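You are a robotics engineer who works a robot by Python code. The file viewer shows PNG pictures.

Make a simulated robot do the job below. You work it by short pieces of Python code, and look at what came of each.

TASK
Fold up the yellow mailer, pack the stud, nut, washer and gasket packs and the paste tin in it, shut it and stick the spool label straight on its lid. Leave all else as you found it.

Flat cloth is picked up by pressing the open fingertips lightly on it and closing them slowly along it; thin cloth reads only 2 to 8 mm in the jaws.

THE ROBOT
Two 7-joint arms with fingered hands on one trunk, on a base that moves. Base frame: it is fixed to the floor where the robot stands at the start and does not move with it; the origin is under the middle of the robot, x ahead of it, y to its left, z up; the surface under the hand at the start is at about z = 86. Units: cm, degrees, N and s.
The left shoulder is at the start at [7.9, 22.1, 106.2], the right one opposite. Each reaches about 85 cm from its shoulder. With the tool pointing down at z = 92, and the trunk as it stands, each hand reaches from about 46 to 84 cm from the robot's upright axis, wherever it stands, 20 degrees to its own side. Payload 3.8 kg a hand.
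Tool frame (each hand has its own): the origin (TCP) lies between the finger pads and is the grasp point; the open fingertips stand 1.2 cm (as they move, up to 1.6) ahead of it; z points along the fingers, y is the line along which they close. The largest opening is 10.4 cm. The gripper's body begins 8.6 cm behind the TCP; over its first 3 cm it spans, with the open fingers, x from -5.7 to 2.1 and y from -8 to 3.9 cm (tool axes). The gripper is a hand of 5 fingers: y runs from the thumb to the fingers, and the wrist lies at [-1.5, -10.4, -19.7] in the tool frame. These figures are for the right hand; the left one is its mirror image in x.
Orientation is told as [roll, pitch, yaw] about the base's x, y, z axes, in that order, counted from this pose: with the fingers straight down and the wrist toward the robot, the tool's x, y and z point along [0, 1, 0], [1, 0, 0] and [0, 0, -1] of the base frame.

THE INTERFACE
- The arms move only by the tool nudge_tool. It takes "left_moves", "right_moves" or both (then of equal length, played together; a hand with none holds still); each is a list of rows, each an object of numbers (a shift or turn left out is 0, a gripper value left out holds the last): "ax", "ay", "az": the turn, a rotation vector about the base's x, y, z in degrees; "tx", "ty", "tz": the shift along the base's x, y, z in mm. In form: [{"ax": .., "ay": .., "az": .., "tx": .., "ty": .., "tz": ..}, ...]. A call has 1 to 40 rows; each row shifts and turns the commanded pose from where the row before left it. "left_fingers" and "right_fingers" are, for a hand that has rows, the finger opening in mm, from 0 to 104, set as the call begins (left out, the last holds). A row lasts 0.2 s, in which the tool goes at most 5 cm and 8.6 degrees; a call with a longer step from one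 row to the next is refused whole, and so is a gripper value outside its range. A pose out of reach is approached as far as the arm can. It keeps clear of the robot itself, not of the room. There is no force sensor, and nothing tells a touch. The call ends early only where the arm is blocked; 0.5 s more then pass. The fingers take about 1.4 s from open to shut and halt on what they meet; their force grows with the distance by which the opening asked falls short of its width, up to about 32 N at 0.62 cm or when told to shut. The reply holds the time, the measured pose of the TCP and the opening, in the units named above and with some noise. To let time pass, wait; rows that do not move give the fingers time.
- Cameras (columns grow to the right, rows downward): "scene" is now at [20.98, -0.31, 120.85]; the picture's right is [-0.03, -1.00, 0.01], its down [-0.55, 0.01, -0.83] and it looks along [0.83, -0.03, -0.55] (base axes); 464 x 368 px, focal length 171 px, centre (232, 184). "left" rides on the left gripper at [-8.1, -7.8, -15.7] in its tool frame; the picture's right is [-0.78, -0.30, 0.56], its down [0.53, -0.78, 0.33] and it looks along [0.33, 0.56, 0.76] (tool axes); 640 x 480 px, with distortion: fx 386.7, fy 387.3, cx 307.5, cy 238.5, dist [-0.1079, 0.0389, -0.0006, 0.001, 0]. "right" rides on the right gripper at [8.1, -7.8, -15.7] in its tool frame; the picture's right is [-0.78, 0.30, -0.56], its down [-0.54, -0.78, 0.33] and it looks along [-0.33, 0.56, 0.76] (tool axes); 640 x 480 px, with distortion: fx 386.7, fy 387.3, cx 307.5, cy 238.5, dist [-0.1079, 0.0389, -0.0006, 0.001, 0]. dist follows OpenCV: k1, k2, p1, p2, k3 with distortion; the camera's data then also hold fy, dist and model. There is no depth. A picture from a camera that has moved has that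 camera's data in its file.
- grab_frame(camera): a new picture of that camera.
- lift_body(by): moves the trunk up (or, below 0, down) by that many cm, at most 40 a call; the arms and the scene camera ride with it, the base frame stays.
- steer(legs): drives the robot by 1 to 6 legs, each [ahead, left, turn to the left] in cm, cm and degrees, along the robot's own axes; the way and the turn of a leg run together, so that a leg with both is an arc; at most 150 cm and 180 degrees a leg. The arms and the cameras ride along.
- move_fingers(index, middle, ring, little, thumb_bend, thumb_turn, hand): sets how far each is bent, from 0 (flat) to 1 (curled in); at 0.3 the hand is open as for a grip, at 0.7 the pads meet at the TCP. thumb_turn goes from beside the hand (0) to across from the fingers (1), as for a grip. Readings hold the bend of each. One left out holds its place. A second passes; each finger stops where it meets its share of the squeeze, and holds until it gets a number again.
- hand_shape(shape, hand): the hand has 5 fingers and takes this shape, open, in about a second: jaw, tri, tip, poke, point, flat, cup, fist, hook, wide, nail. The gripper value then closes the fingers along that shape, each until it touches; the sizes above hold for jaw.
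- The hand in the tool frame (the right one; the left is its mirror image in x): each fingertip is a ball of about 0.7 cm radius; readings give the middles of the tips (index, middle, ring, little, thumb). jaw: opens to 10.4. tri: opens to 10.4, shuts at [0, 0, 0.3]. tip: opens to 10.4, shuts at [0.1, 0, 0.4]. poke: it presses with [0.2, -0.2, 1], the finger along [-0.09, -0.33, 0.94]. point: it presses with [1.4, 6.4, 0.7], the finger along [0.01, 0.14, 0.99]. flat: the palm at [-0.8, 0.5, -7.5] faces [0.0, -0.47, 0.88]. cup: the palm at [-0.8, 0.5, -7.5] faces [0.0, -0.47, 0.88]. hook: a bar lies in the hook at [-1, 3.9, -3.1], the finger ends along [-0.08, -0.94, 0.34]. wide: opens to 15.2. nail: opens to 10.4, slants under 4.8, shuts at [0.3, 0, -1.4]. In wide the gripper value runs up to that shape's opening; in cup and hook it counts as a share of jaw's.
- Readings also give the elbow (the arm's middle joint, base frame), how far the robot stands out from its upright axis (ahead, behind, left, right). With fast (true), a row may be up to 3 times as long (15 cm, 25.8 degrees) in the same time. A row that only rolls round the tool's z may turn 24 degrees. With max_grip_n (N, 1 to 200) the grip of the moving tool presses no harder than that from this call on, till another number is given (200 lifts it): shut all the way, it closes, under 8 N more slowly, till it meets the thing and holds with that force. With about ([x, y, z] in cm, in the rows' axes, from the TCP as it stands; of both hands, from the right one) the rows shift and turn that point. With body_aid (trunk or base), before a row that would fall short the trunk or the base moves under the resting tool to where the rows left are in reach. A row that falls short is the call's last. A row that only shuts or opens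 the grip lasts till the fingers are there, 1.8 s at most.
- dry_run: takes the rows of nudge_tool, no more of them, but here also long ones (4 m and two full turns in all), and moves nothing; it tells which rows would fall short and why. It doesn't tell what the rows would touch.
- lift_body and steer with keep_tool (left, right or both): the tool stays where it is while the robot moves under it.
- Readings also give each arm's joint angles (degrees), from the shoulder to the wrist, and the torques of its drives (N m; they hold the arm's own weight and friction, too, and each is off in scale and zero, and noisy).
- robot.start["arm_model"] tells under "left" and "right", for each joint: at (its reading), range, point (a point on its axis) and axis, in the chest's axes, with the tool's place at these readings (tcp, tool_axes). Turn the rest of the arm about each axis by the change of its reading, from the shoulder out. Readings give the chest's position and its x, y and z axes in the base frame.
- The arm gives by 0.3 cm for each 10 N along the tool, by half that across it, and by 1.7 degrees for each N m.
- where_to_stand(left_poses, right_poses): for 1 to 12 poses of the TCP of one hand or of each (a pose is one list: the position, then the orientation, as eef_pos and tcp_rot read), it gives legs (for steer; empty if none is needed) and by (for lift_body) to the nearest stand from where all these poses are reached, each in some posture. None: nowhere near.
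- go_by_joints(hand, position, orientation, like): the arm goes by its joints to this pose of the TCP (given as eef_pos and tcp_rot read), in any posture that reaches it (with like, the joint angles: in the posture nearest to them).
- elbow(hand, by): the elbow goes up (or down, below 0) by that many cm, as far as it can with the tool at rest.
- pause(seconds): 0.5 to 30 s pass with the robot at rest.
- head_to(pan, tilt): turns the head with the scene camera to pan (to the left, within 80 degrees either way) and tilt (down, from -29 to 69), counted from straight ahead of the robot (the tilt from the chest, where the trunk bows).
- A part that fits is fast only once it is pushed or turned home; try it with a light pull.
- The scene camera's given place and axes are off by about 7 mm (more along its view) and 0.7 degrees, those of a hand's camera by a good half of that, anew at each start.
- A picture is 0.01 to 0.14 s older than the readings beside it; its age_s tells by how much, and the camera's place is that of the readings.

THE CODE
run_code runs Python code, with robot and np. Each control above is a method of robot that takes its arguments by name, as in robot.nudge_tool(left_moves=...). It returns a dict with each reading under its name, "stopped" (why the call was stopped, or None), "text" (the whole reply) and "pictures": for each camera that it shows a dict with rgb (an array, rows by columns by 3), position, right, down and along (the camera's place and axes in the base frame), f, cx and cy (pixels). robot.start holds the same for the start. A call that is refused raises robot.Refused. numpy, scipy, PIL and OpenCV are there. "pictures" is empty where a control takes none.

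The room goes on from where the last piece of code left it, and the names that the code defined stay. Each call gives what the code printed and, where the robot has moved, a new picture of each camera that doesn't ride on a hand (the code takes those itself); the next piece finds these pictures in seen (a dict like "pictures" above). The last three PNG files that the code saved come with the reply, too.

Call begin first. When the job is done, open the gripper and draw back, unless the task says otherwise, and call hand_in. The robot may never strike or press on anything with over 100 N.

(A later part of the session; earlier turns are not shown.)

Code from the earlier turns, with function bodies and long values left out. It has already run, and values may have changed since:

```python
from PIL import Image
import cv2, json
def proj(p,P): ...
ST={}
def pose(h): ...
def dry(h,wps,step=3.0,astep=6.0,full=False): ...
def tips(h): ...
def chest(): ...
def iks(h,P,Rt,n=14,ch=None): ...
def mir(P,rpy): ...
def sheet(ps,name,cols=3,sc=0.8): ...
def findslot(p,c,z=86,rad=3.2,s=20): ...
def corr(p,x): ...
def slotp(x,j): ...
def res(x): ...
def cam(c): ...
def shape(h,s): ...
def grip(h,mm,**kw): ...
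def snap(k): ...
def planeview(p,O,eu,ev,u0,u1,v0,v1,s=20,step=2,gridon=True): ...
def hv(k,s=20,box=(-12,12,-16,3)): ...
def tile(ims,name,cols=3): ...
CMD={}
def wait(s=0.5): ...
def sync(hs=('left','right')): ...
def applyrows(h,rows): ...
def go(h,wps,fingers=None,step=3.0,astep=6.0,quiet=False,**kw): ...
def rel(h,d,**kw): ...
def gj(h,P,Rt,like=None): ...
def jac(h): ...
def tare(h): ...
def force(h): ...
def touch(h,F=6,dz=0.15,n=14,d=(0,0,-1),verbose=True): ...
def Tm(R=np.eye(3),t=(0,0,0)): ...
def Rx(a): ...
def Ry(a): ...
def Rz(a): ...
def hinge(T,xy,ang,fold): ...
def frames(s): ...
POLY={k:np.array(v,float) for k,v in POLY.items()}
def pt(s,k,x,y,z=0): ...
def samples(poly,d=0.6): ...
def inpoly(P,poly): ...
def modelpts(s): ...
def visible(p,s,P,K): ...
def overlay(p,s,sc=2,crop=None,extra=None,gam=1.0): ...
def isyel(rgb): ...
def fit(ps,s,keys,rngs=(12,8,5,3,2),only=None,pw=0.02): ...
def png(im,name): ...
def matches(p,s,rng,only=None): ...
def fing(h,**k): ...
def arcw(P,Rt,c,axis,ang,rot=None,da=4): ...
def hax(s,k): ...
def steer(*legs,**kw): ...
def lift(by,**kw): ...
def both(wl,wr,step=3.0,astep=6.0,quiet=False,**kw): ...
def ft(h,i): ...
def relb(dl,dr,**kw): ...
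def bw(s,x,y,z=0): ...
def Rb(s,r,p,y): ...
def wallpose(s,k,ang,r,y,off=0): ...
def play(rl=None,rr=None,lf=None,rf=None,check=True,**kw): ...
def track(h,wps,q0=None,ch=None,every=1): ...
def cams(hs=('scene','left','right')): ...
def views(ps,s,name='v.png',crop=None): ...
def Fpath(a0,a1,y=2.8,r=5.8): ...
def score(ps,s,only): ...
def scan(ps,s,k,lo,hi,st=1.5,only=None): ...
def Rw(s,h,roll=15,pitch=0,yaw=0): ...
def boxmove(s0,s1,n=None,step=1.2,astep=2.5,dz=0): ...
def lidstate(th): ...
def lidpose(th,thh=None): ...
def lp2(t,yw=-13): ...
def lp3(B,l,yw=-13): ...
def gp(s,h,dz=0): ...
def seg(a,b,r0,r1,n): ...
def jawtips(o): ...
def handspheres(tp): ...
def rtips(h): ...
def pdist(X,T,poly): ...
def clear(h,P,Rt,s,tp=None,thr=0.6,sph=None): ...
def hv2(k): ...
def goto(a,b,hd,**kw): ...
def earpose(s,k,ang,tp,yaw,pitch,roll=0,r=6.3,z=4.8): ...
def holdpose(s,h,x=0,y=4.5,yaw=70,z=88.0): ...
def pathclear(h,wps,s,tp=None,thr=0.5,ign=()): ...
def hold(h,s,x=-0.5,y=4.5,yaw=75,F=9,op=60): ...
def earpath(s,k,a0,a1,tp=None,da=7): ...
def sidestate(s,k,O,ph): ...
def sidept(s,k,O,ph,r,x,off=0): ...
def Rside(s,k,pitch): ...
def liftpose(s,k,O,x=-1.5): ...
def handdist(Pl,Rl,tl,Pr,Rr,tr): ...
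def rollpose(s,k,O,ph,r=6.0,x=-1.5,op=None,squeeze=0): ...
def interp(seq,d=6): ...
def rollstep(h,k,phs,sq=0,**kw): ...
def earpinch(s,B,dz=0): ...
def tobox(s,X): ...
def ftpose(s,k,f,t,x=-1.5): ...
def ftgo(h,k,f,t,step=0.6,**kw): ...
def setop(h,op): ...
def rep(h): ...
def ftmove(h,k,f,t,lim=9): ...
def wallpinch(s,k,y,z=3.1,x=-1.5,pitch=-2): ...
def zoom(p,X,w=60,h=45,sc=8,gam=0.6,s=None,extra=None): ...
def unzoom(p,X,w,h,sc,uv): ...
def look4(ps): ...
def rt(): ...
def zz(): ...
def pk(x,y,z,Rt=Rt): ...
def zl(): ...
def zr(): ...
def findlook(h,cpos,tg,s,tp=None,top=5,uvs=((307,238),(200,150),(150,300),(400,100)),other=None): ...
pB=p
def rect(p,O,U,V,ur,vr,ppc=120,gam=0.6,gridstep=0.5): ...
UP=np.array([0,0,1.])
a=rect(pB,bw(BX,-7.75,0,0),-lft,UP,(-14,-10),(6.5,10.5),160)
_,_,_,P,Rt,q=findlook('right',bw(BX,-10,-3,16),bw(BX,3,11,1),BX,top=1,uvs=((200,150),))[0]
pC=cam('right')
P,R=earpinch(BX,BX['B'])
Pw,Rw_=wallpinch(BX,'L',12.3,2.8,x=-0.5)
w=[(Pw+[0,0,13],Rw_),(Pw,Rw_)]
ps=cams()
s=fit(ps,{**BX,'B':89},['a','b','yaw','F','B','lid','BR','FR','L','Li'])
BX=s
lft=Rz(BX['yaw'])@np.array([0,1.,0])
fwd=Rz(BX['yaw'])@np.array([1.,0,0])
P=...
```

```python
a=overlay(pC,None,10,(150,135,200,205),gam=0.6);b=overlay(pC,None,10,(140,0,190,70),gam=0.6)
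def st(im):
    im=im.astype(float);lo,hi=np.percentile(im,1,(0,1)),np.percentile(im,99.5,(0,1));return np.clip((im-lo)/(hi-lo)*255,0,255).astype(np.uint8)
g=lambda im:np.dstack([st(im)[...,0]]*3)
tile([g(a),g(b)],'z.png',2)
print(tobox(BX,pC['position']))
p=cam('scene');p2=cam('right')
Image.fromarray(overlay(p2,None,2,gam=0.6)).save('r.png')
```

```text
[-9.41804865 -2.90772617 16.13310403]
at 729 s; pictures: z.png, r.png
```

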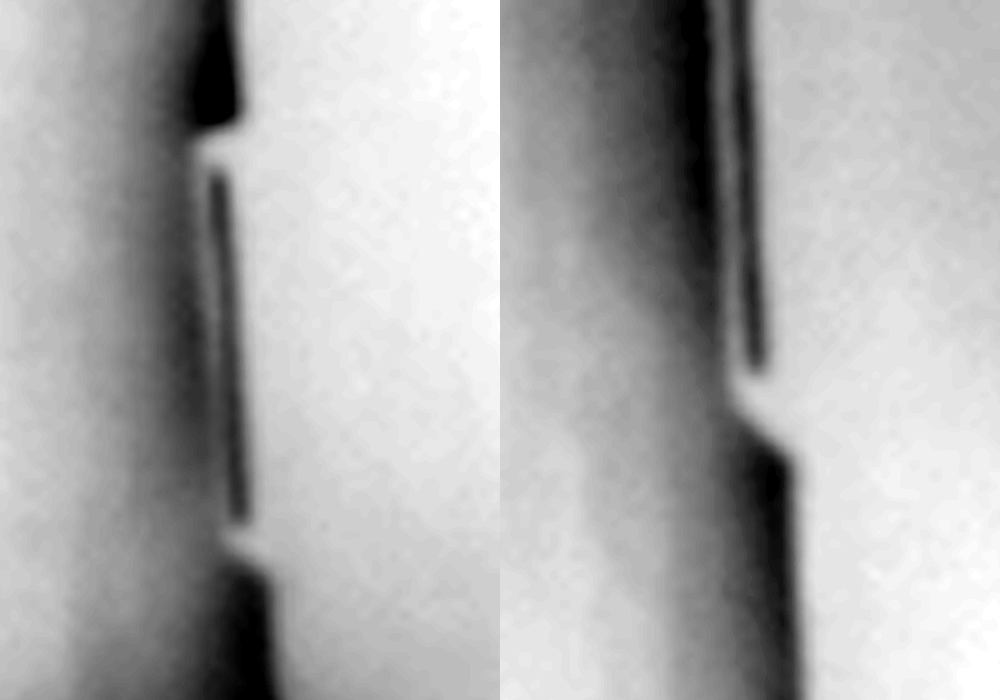

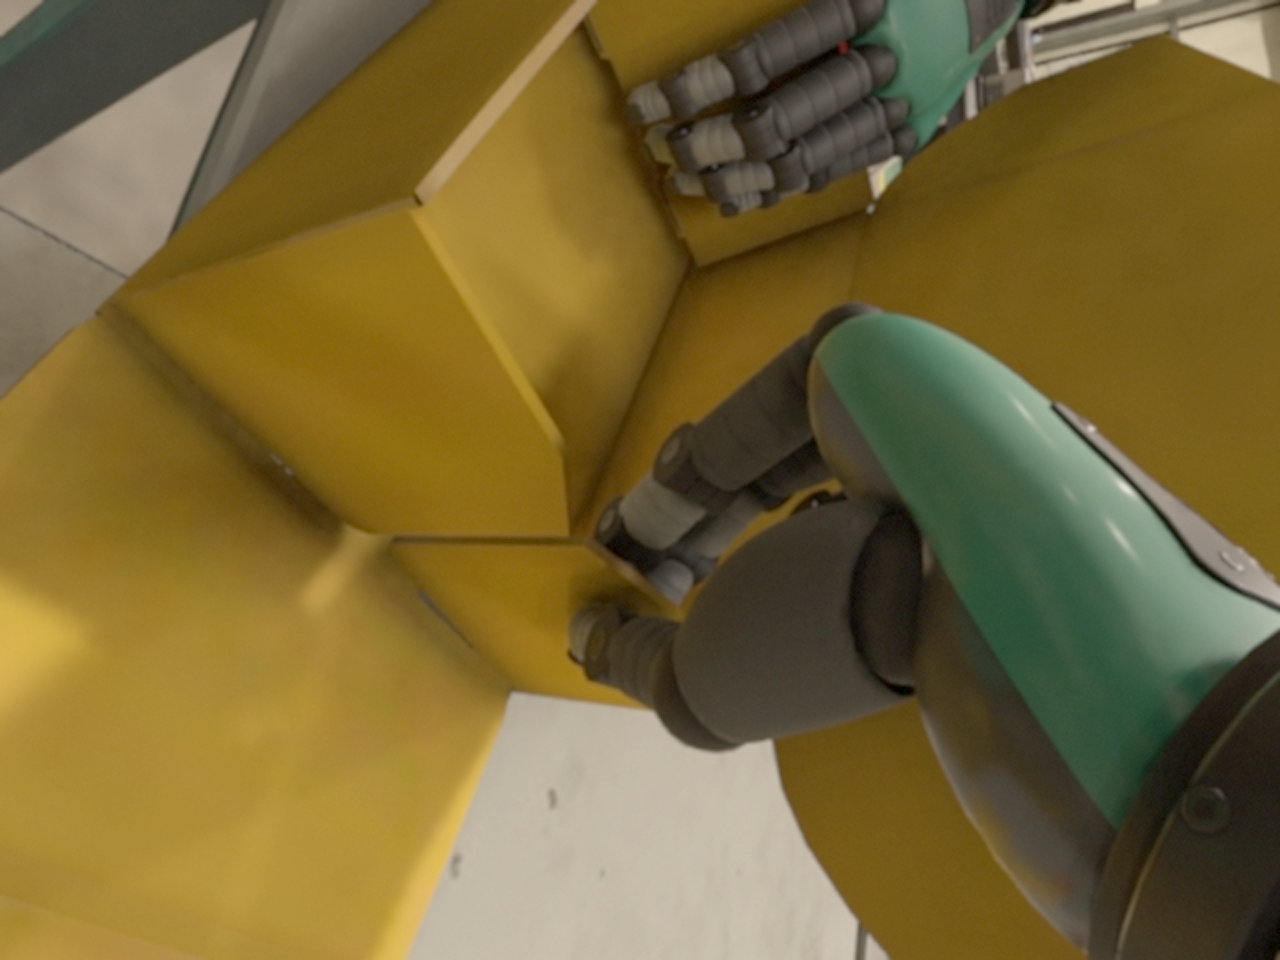

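```python
rel('left',[0,0,11],quiet=True);shape('left','poke');wait(0.5)
PKl=rtips('left').copy();print(PKl[0])
Rl_=Rb(BX,0,-20,-90)
def pkl(x,y,z): return (bw(BX,x,y,z)-Rl_@(PKl[0]*[-1,1,1]),Rl_)
w=[pkl(-1.5,12.1,12),pkl(-1.5,12.1,10.3)]
print(dry('left',w),pathclear('left',w,BX,PKl,0.3));go('left',w)
pl=cam('left');pr=cam('right')
tile([zoom(pl,bw(BX,-4,12.3,8.8),w=120,h=90,sc=3),zoom(pr,bw(BX,2,11,4),w=120,h=90,sc=3)],'v.png',2)
print(tobox(BX,tips('left')[0]).round(2))
```

```text
[0.16 0.06 0.35]
every row is in reach True
left [43.69 76.56 96.79] [ 1.000e-01 -1.990e+01 -1.104e+02] err [0.2  0.14 0.06] open 0.0 q [ 55  51 -30 110 109 -75 -43]
[-1.36 12.3  10.36]
at 733 s; pictures: scene, v.png
```

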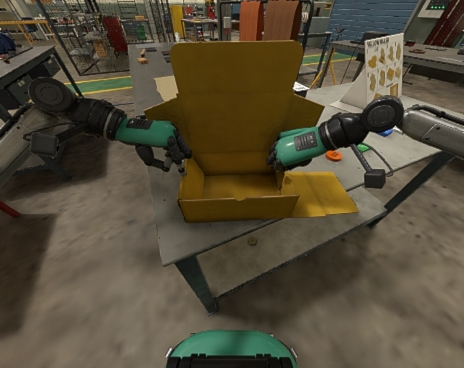

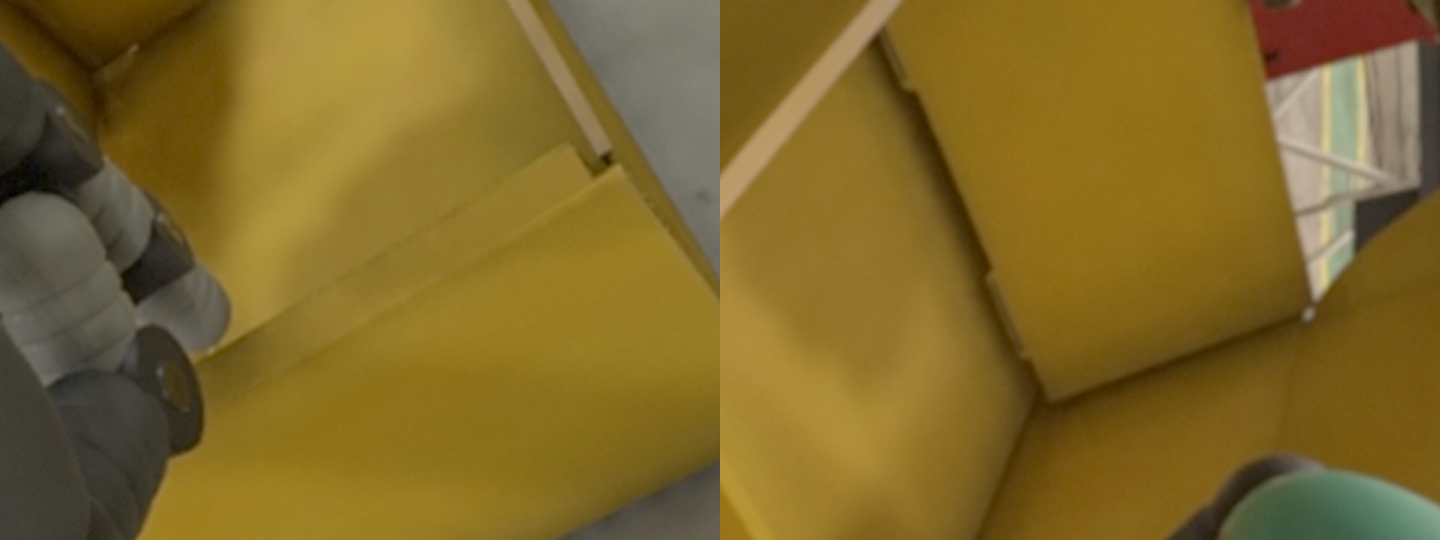

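```python
rel('left',-lft*0.15+[0,0,-0.3],quiet=True);tare('left');ims=[];nx=6
def zz(): return [zoom(cam('left'),bw(BX,-4,12.3,8.8),w=120,h=60,sc=3),zoom(cam('right'),bw(BX,2,11,4),w=120,h=60,sc=3)]
for i in range(20):
    rel('left',[0,0,-0.17],quiet=True);f=force('left');print(i,tobox(BX,tips('left')[0]).round(2),(Rz(-BX['yaw'])@f).round(1))
    if f[2]>nx: ims+=zz();nx+=11
    if np.linalg.norm(f)>29: break
if len(ims)<6: ims+=zz()
tile(ims,'v.png',2)
```

```text
0 [-1.34 12.06  9.83] [ 0.5 -1.6 -0.4]
1 [-1.38 12.09  9.6 ] [ 0.8 -2.5  0.8]
2 [-1.31 12.05  9.54] [ 1.1 -2.8  2.4]
3 [-1.46 11.93  9.42] [ 1.5 -4.2  2.9]
4 [-1.47 11.89  9.37] [ 1.7 -3.7  5.1]
5 [-1.41 11.88  9.35] [ 2.1 -3.7  7.1]
6 [-1.51 11.94  9.25] [ 3.3 -6.   7.6]
7 [-1.54 11.49  8.97] [ 0.9 -5.3  3. ]
8 [-1.63 11.74  8.53] [ 3.4 -8.3  3.1]
9 [-1.59 11.95  8.64] [ 4.3 -9.4  5.2]
10 [-1.51 11.98  8.26] [ 2.5 -8.   3.7]
11 [-1.66 12.03  8.14] [ 2.3 -7.9  2.6]
12 [-1.8  12.11  8.14] [ 2.3 -6.9  2.6]
13 [-1.63 12.02  7.67] [ 1.5 -5.9  1.5]
14 [-1.65 12.02  7.57] [ 0.7 -5.3  2. ]
15 [-1.35 12.02  7.37] [ 0.6 -2.6  0.5]
16 [-1.38 12.15  7.08] [ 1.4 -3.9  1.8]
17 [-1.56 12.01  7.  ] [ 1.7 -4.   0.9]
18 [-1.57 11.99  6.66] [ 1.6 -4.6  0.1]
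19 [-1.52 11.83  6.66] [ 1.3 -5.2  1. ]
at 747 s; pictures: scene, v.png
```

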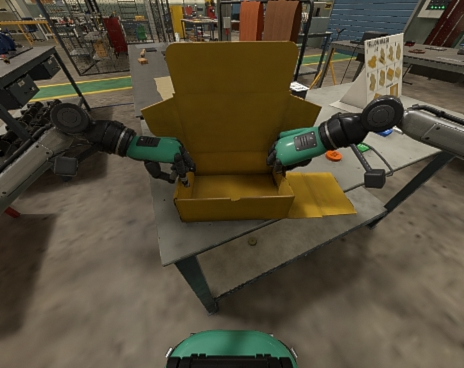

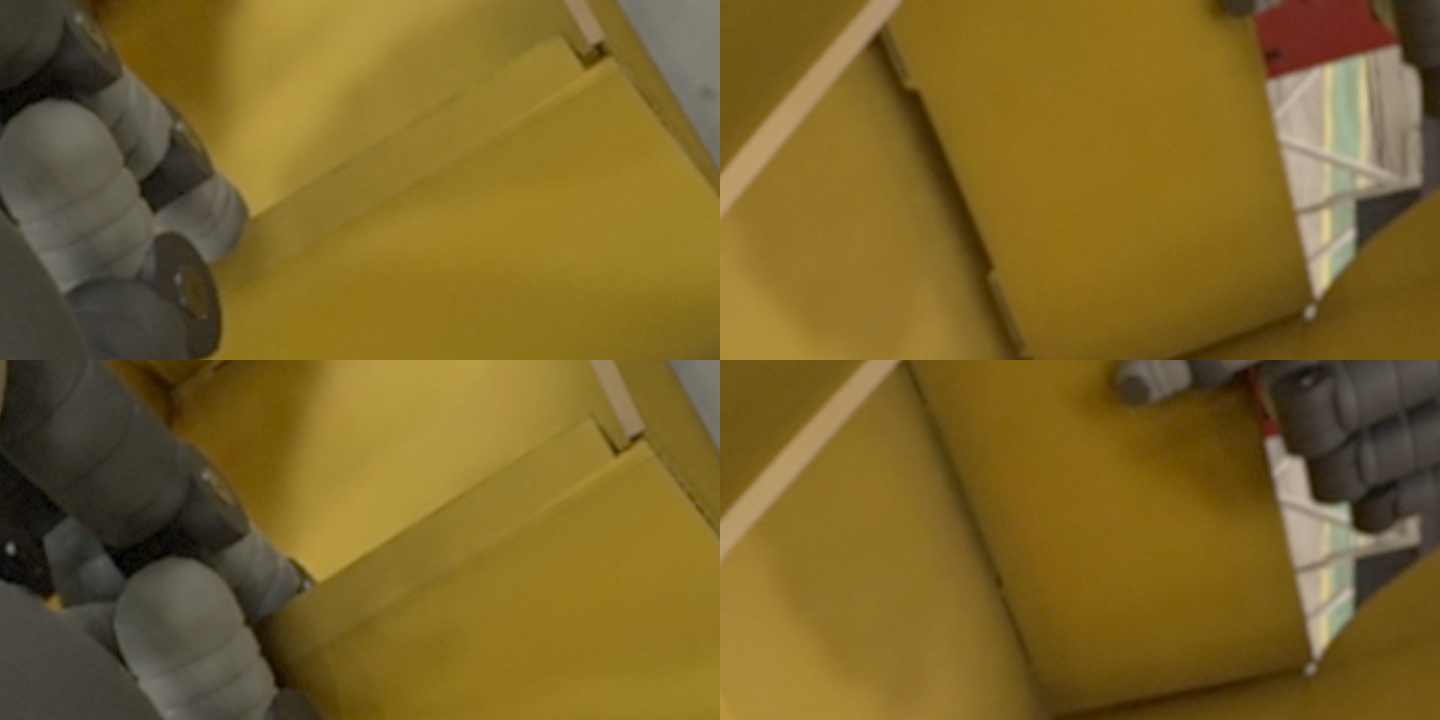

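```python
def zr(): return zoom(cam('right'),bw(BX,3,12.2,3),w=90,h=68,sc=4)
ims=[zr()]
rel('left',-lft*1.0,quiet=True);ims.append(zr())
rel('left',[0,0,4.5],quiet=True);wait(0.5);ims.append(zr())
ims.append(cv2.resize(overlay(cam('left'),None,1),(720,544)))
tile(ims,'v.png',2)
```

```text
at 750 s; pictures: scene, v.png
```

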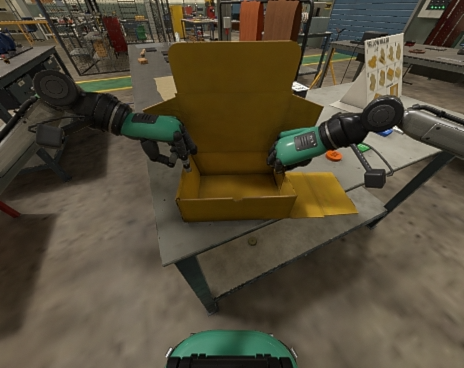

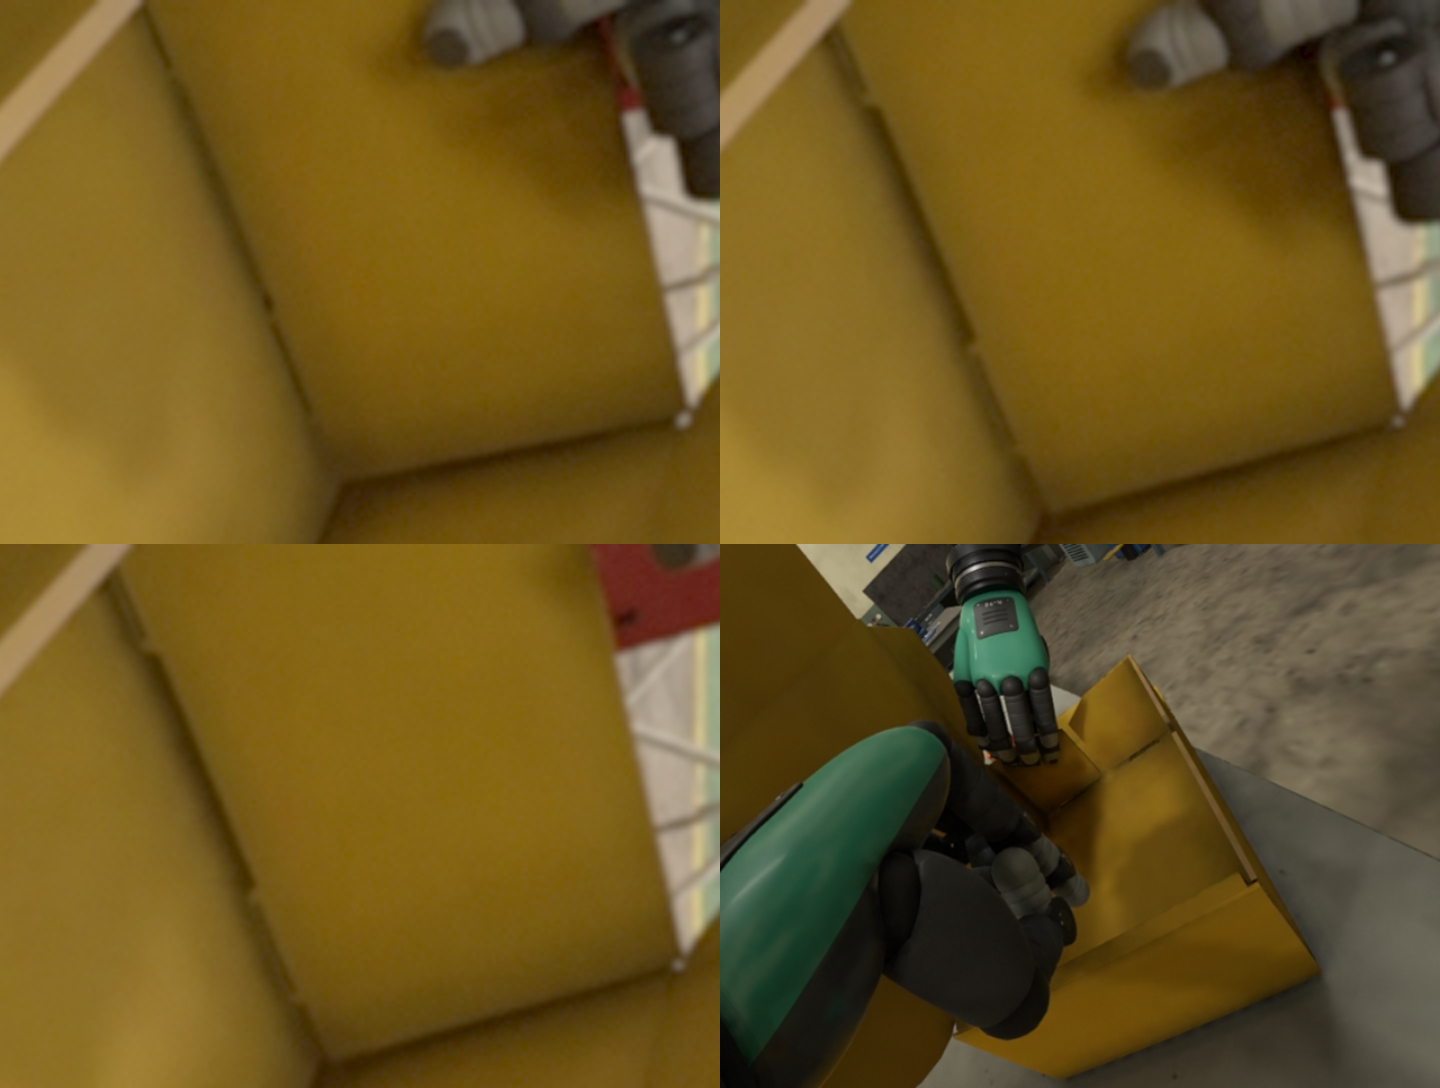

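```python
rel('left',[0,0,4],quiet=True)
ps=cams();s=fit(ps,{**BX,'Li':170},['a','b','yaw','F','B','lid','BR','FR','L','Li']);BX=s
lft=Rz(BX['yaw'])@np.array([0,1.,0]);fwd=Rz(BX['yaw'])@np.array([1.,0,0]);out=-lft
shape('left','flat');wait(0.5);FLT=rtips('left').copy();print(FLT.round(2))
PALM=np.array([0.8,0.5,-7.5])
def palmpose(s,k,z,y=12.3,x=-1.0,pitch=-26):
    sg=1 if k=='L' else -1;Rt=Rside(s,k,pitch);return bw(s,x,y*sg,z)-Rt@(PALM*[sg,1,1]),Rt
w=[palmpose(BX,'L',14),palmpose(BX,'L',11)]
print(dry('left',w),pathclear('left',w,BX,FLT,0.3),clear('left',*palmpose(BX,'L',9),BX,FLT,0.8),handdist(*palmpose(BX,'L',9),FLT,*pose('right'),rtips('right')))
go('left',w)
ps=cams();views(ps,BX,'v.png','raw')
```

```text
fit {'a': 40.81, 'b': 64.83, 'yaw': -21.32, 'F': 86.94, 'B': 90.74, 'lid': 5.11, 'BR': 85.76, 'FR': 86.3, 'L': 90.52, 'Li': 167.74} n 816 med 0.33
[[ 1.13  9.51 -2.37]
 [-1.14 10.55 -1.9 ]
 [-3.24  9.67 -2.34]
 [-5.52  7.51 -3.57]
 [ 4.05  5.6  -4.76]]
every row is in reach True FL:th -0.9 | L:th -1.1 | Lr:th -0.9,palm 0.7 | Li:th -0.6,palm 0.7 tip1-f1 9.0
left [42.98 74.28 90.03] [  -0.4  -26.1 -111.2] err [ 0.41 -0.02 -0.13] open 9.6 q [ 44  48 -31 107 109 -68 -54]
at 754 s; pictures: scene, v.png
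```

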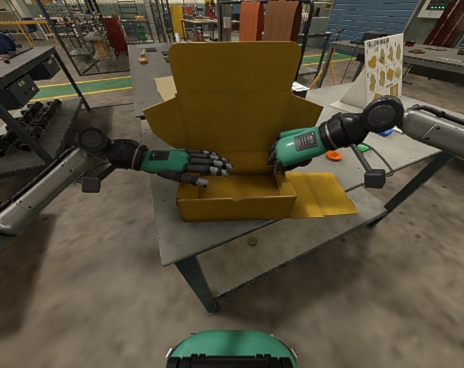

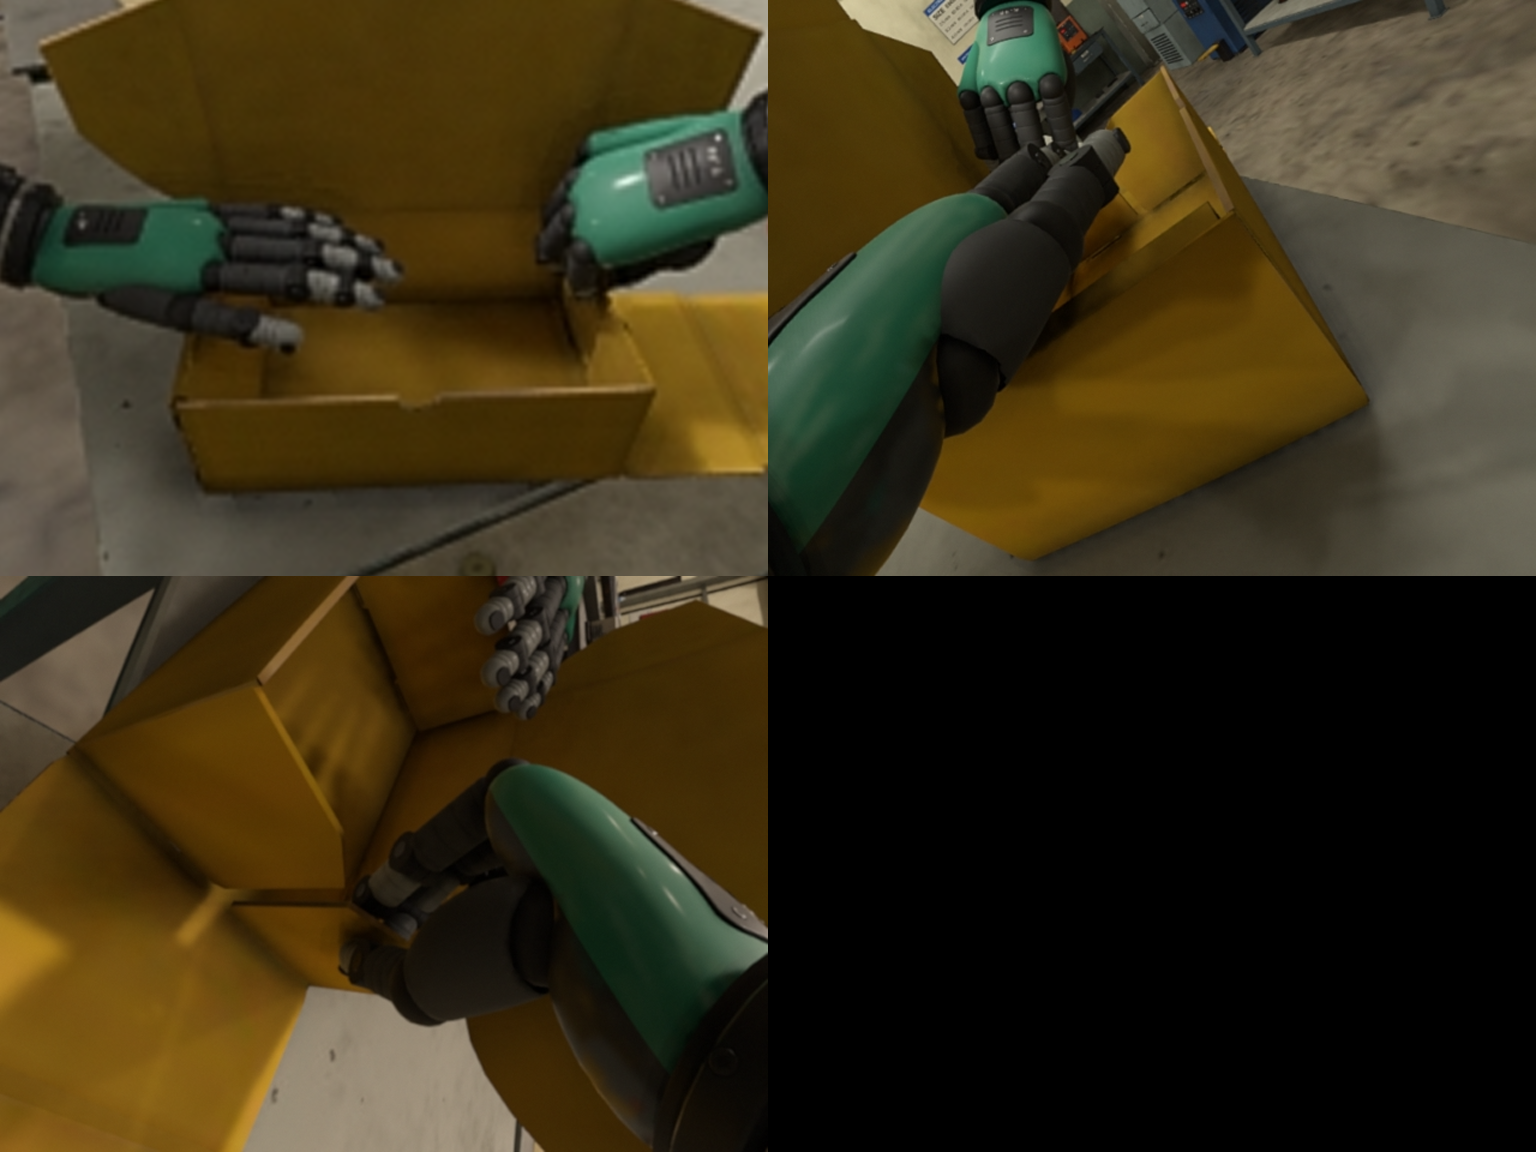

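```python
print({k:v for k,v in ST.items() if 'left' in k and ('bend' in k or 'finger' in k)})
fing('left',thumb_bend=0.0,thumb_turn=0.0);print(rtips('left').round(2),tobox(BX,tips('left')).round(2))
ps=cams();views(ps,BX,'v.png','raw')
```

```text
{'left_bend': [0.0, 0.0, 0.01, 0.0, 0.32, 0.0], 'left_fingertips': [[-1.29, 9.6, -2.53], [1.14, 10.55, -1.9], [3.24, 9.67, -2.34], [5.51, 7.66, -3.64], [-4.09, 5.71, -4.66]]}
[[ 1.29  9.6  -2.53]
 [-1.14 10.55 -1.9 ]
 [-3.24  9.67 -2.34]
 [-5.51  7.66 -3.64]
 [10.78 -3.64 -8.33]] [[ -2.72   2.09  10.4 ]
 [ -0.3    0.96  10.23]
 [  1.8    1.93  10.23]
 [  4.08   4.3   10.51]
 [-12.18  16.56   9.89]]
at 755 s; pictures: scene, v.png
```

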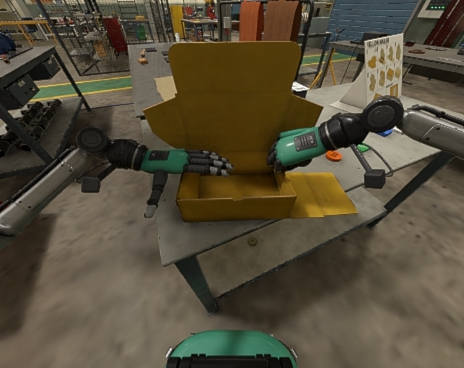

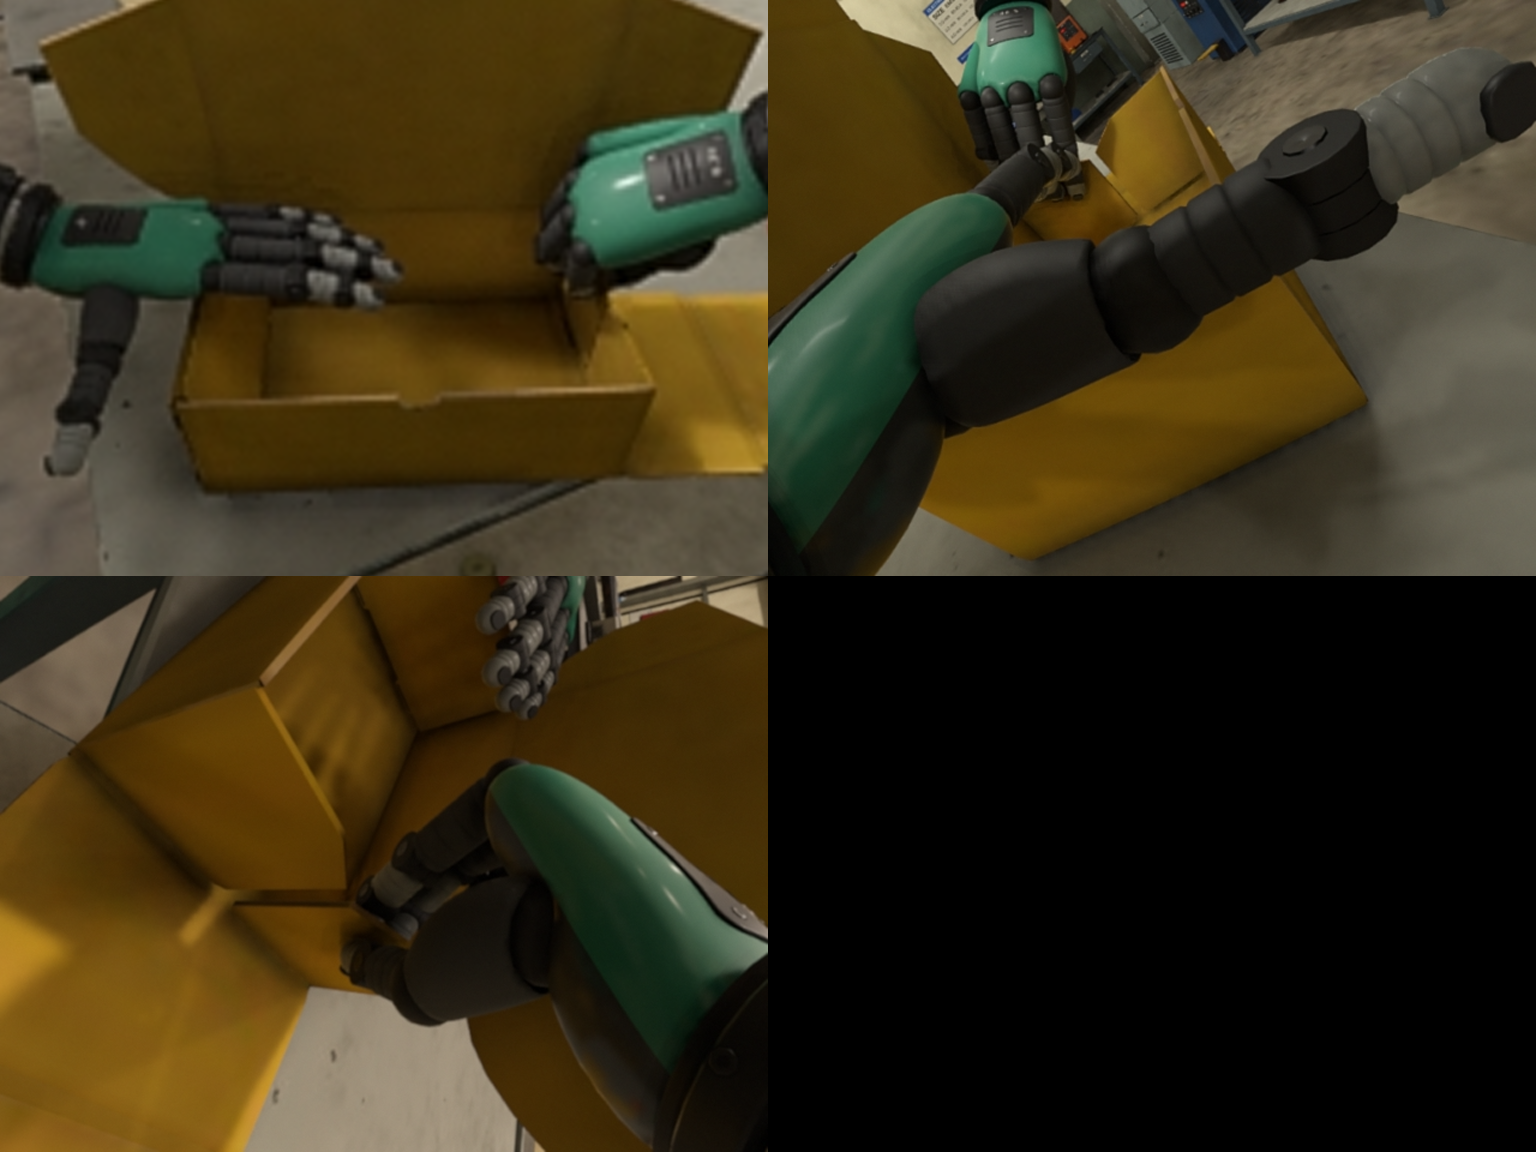

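```python
rel('left',-lft*0.4+[0,0,-1.0],quiet=True);tare('left');ims=[zr()];nx=10
def palm(h,sg): P,R=pose(h);return tobox(BX,P+R@(PALM*[sg,1,1])).round(2)
z0=None
for i in range(24):
    rel('left',[0,0,-0.22],quiet=True);f=force('left');print(i,palm('left',1),(Rz(-BX['yaw'])@f).round(1))
    if f[2]>nx: ims.append(zr());nx+=11
    if np.linalg.norm(f)>33 or palm('left',1)[2]<7.8: break
while len(ims)<4: ims.append(zr())
tile(ims[:4],'v.png',2)
```

```text
0 [-0.7  12.14  9.62] [0.2 0.1 0. ]
1 [-0.78 11.97  9.4 ] [ 0.2 -0.4 -0.3]
2 [-0.53 12.09  9.21] [0.2 0.7 0.2]
3 [-0.87 11.93  9.04] [ 0.8 -0.3 -0.2]
4 [-0.84 12.03  8.77] [ 0.4 -0.5  0.3]
5 [-0.94 11.86  8.8 ] [ 1.  -0.2  0.9]
6 [-0.94 11.97  8.65] [ 3.4 -1.9  3.5]
7 [-0.87 12.    8.67] [ 2.2 -0.4  6.1]
8 [-0.86 11.95  8.61] [ 2.9 -1.3  7.7]
9 [-0.84 11.76  8.5 ] [ 2.7 -2.5 10.9]
10 [-0.87 11.77  8.47] [ 4.5 -4.4 12. ]
11 [-1.01 11.89  8.41] [ 3.6 -3.6 16.2]
12 [-1.01 11.89  8.4 ] [ 3.2 -3.3 18.6]
13 [-1.   11.89  8.38] [ 4.4 -5.1 20.9]
14 [-1.02 11.91  8.37] [ 5.  -6.7 22.4]
15 [-0.97 11.84  8.32] [ 4.6 -4.8 27.2]
16 [-0.99 11.85  8.31] [ 4.9 -4.9 30.5]
17 [-0.97 11.85  8.3 ] [ 5.2 -5.6 34.7]
at 765 s; pictures: scene, v.png
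```

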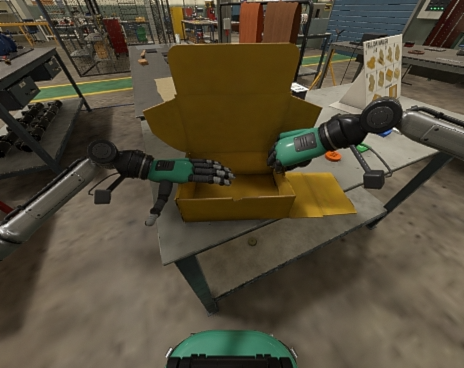

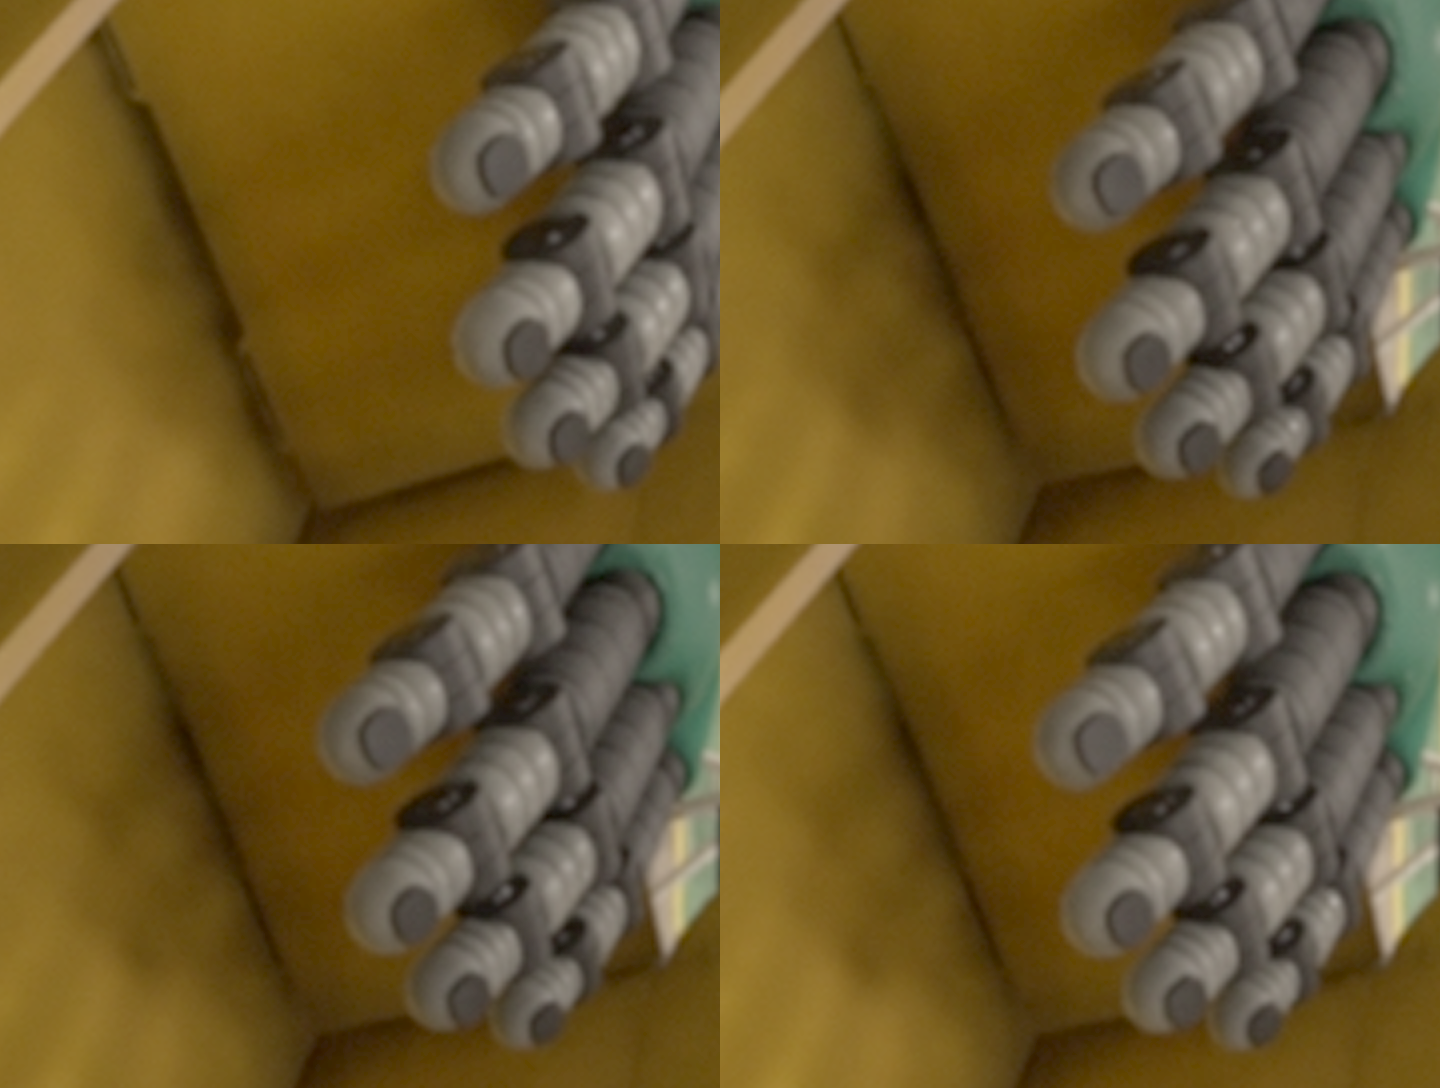

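```python
rel('left',[0,0,0.9],quiet=True);print((Rz(-BX['yaw'])@force('left')).round(1));ims=[]
for b in (0.55,0.75,0.85,0.95):
    fing('left',index=b,middle=b,ring=b,little=b);print(b,tobox(BX,tips('left'))[:4,1:].round(1).tolist(),(Rz(-BX['yaw'])@force('left')).round(1),ST['left_bend']);ims.append(zr())
tile(ims,'v.png',2)
```

```text
[ 3.3 -3.6 21.2]
0.55 [[4.3, 3.1], [4.2, 2.6], [5.1, 2.9], [5.9, 4.5]] [ 4.3 -4.9 21. ] [0.35, 0.35, 0.41, 0.44, 0.0, 0.07]
0.75 [[9.6, 1.4], [9.6, 1.7], [9.9, 2.0], [10.1, 2.9]] [ 4.2 -5.4 20.8] [0.75, 0.74, 0.75, 0.75, 0.0, 0.07]
0.85 [[10.9, 2.3], [10.9, 2.6], [10.9, 2.5], [11.0, 3.3]] [  5.6 -11.1  21.8] [0.81, 0.81, 0.8, 0.79, 0.0, 0.07]
0.95 [[11.3, 2.6], [11.4, 2.8], [11.4, 2.8], [11.4, 3.4]] [  4.8 -11.9  21.2] [0.83, 0.83, 0.82, 0.81, 0.0, 0.07]
at 770 s; pictures: scene, v.png
```

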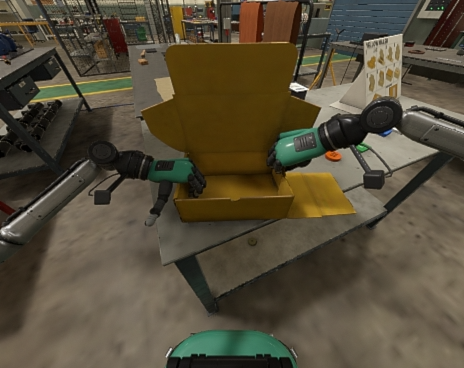

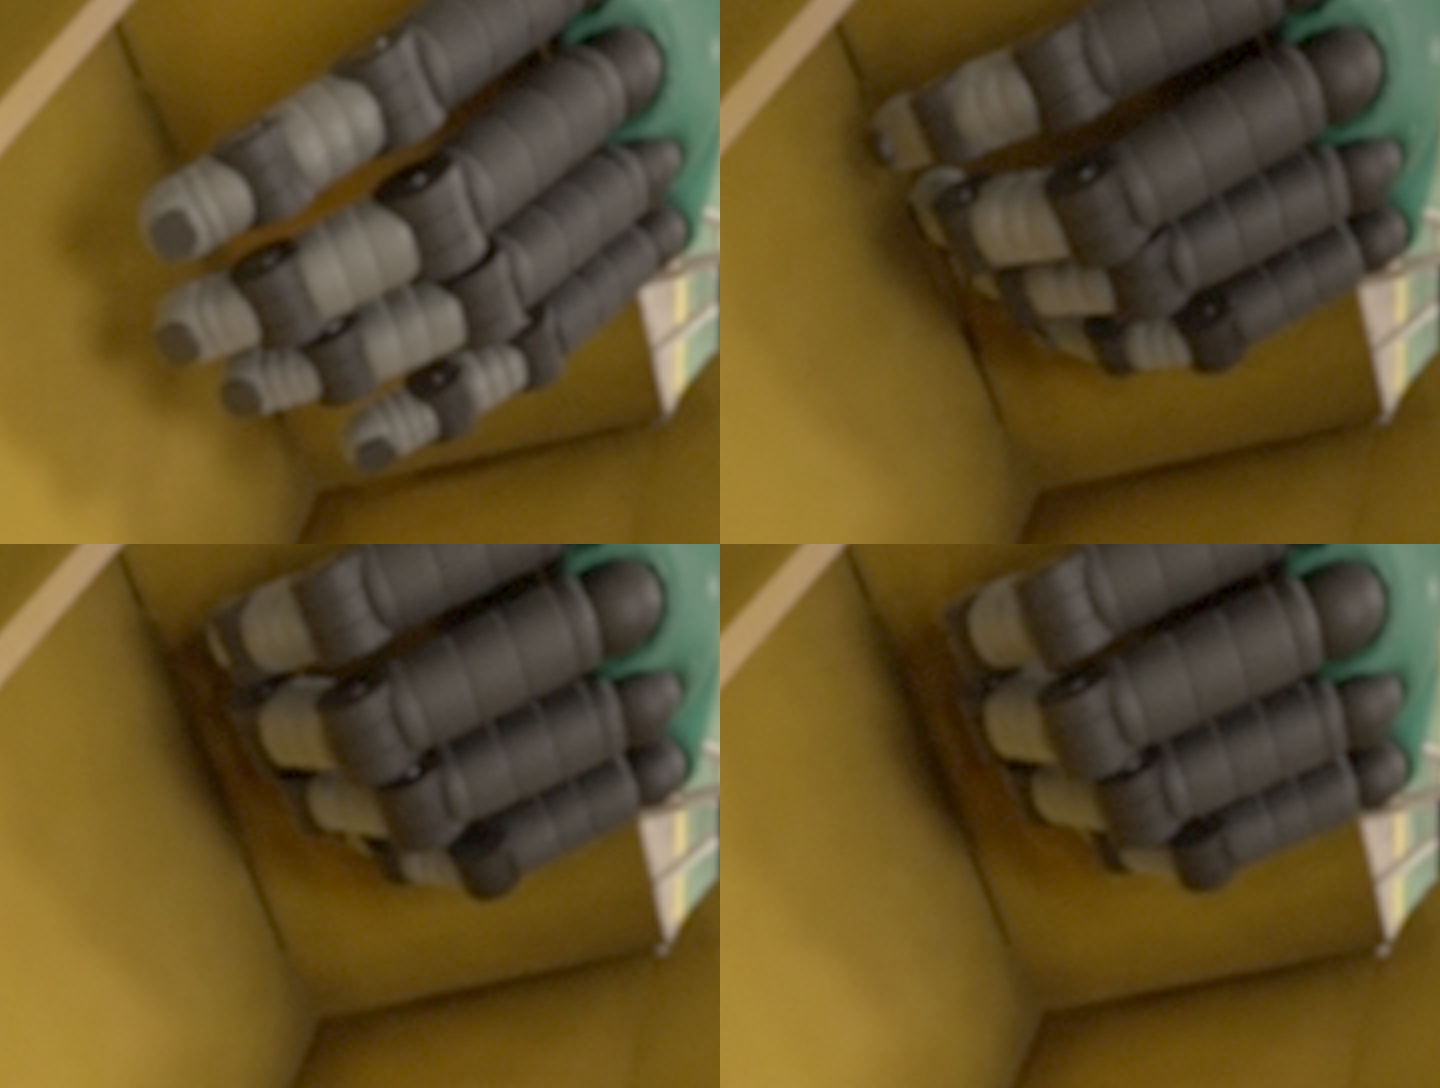

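```python
fing('left',index=.6,middle=.6,ring=.6,little=.6);fing('left',index=.2,middle=.2,ring=.2,little=.2);ims=[zr()]
rel('left',[0,0,1.5],quiet=True);print((Rz(-BX['yaw'])@force('left')).round(1));ims.append(zr())
rel('left',[0,0,5],quiet=True);wait(0.5);ims.append(zr())
ims.append(cv2.resize(overlay(cam('left'),None,1),(720,544)))
tile(ims,'v.png',2)
```

```text
[ 0.2 -0.2  1.9]
at 775 s; pictures: scene, v.png
```

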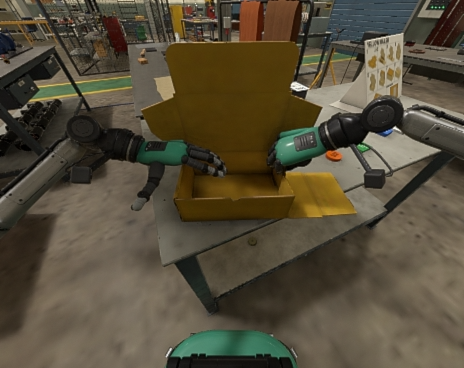

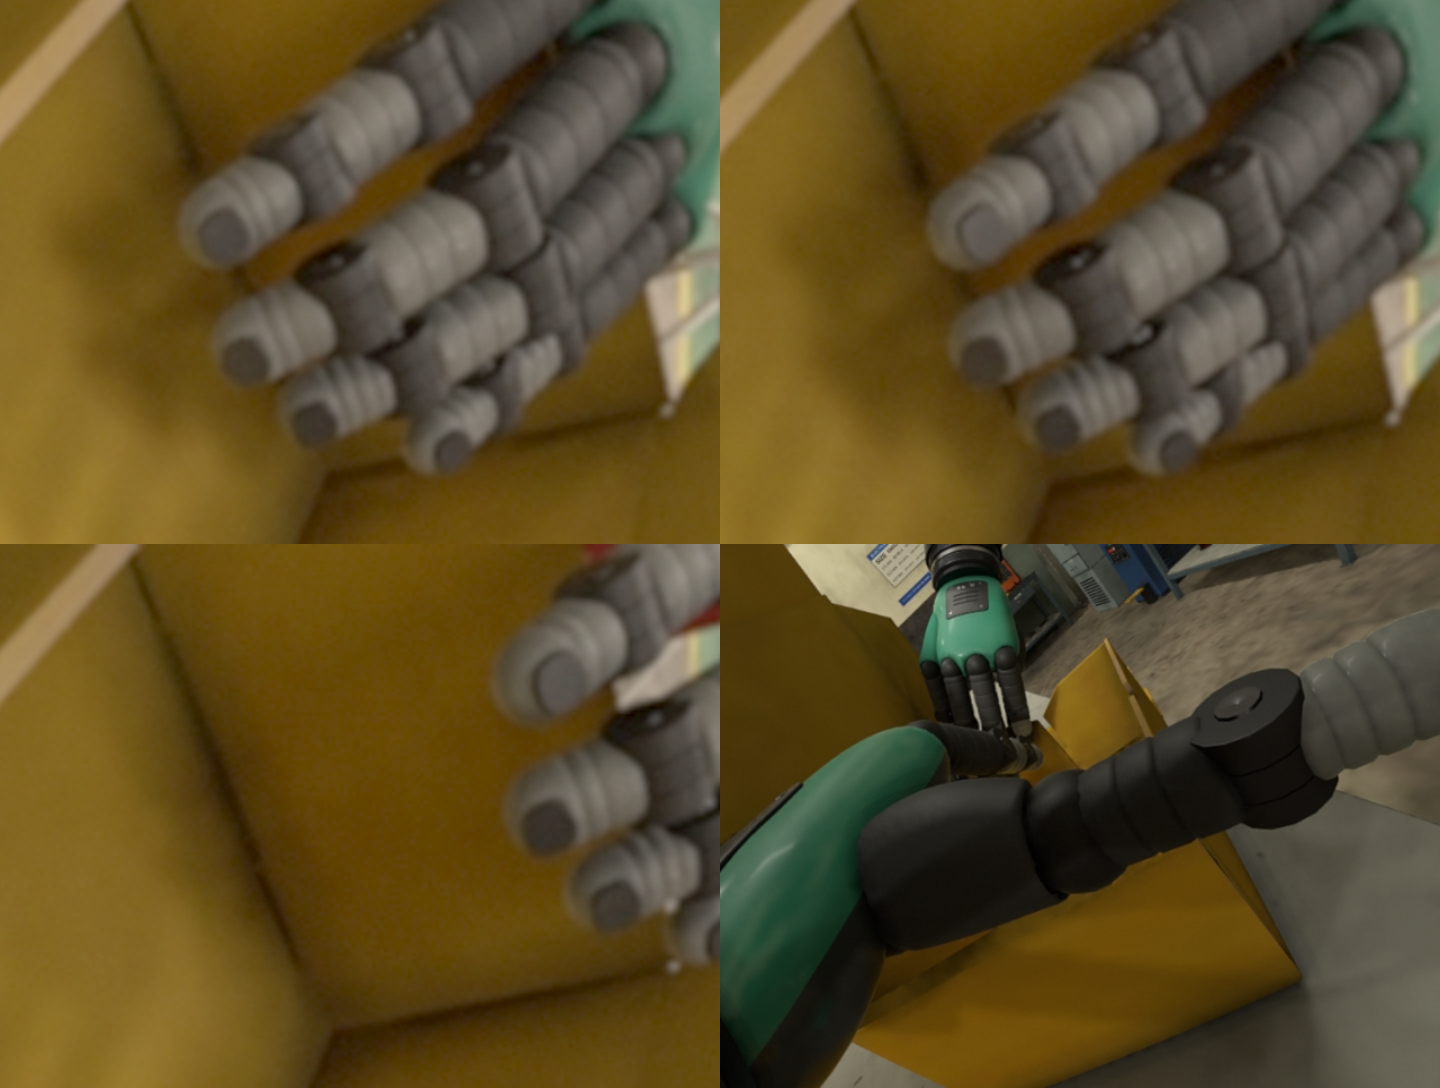

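```python
rel('left',[0,0,5]+lft*3,quiet=True)
rel('right',[0,0,0.3],quiet=True);setop('right',28);wait(0.5);ims=[zr()]
P,R=CMD['right'];go('right',(P-R[:,2]*7+np.array([0,0,2.]),R),quiet=True);wait(1);ims.append(zr())
shape('left','jaw')
tile(ims,'z.png',2)
ps=cams();s=fit(ps,{**BX,'Li':178,'B':87},['a','b','yaw','F','B','lid','BR','FR','L','Li']);views(ps,s,'v.png')
```

```text
fit {'a': 40.84, 'b': 64.79, 'yaw': -21.76, 'F': 85.83, 'B': 91.3, 'lid': 7.08, 'BR': 84.91, 'FR': 88.34, 'L': 87.64, 'Li': 177.01} n 858 med 0.41
at 781 s; pictures: scene, z.png, v.png
```

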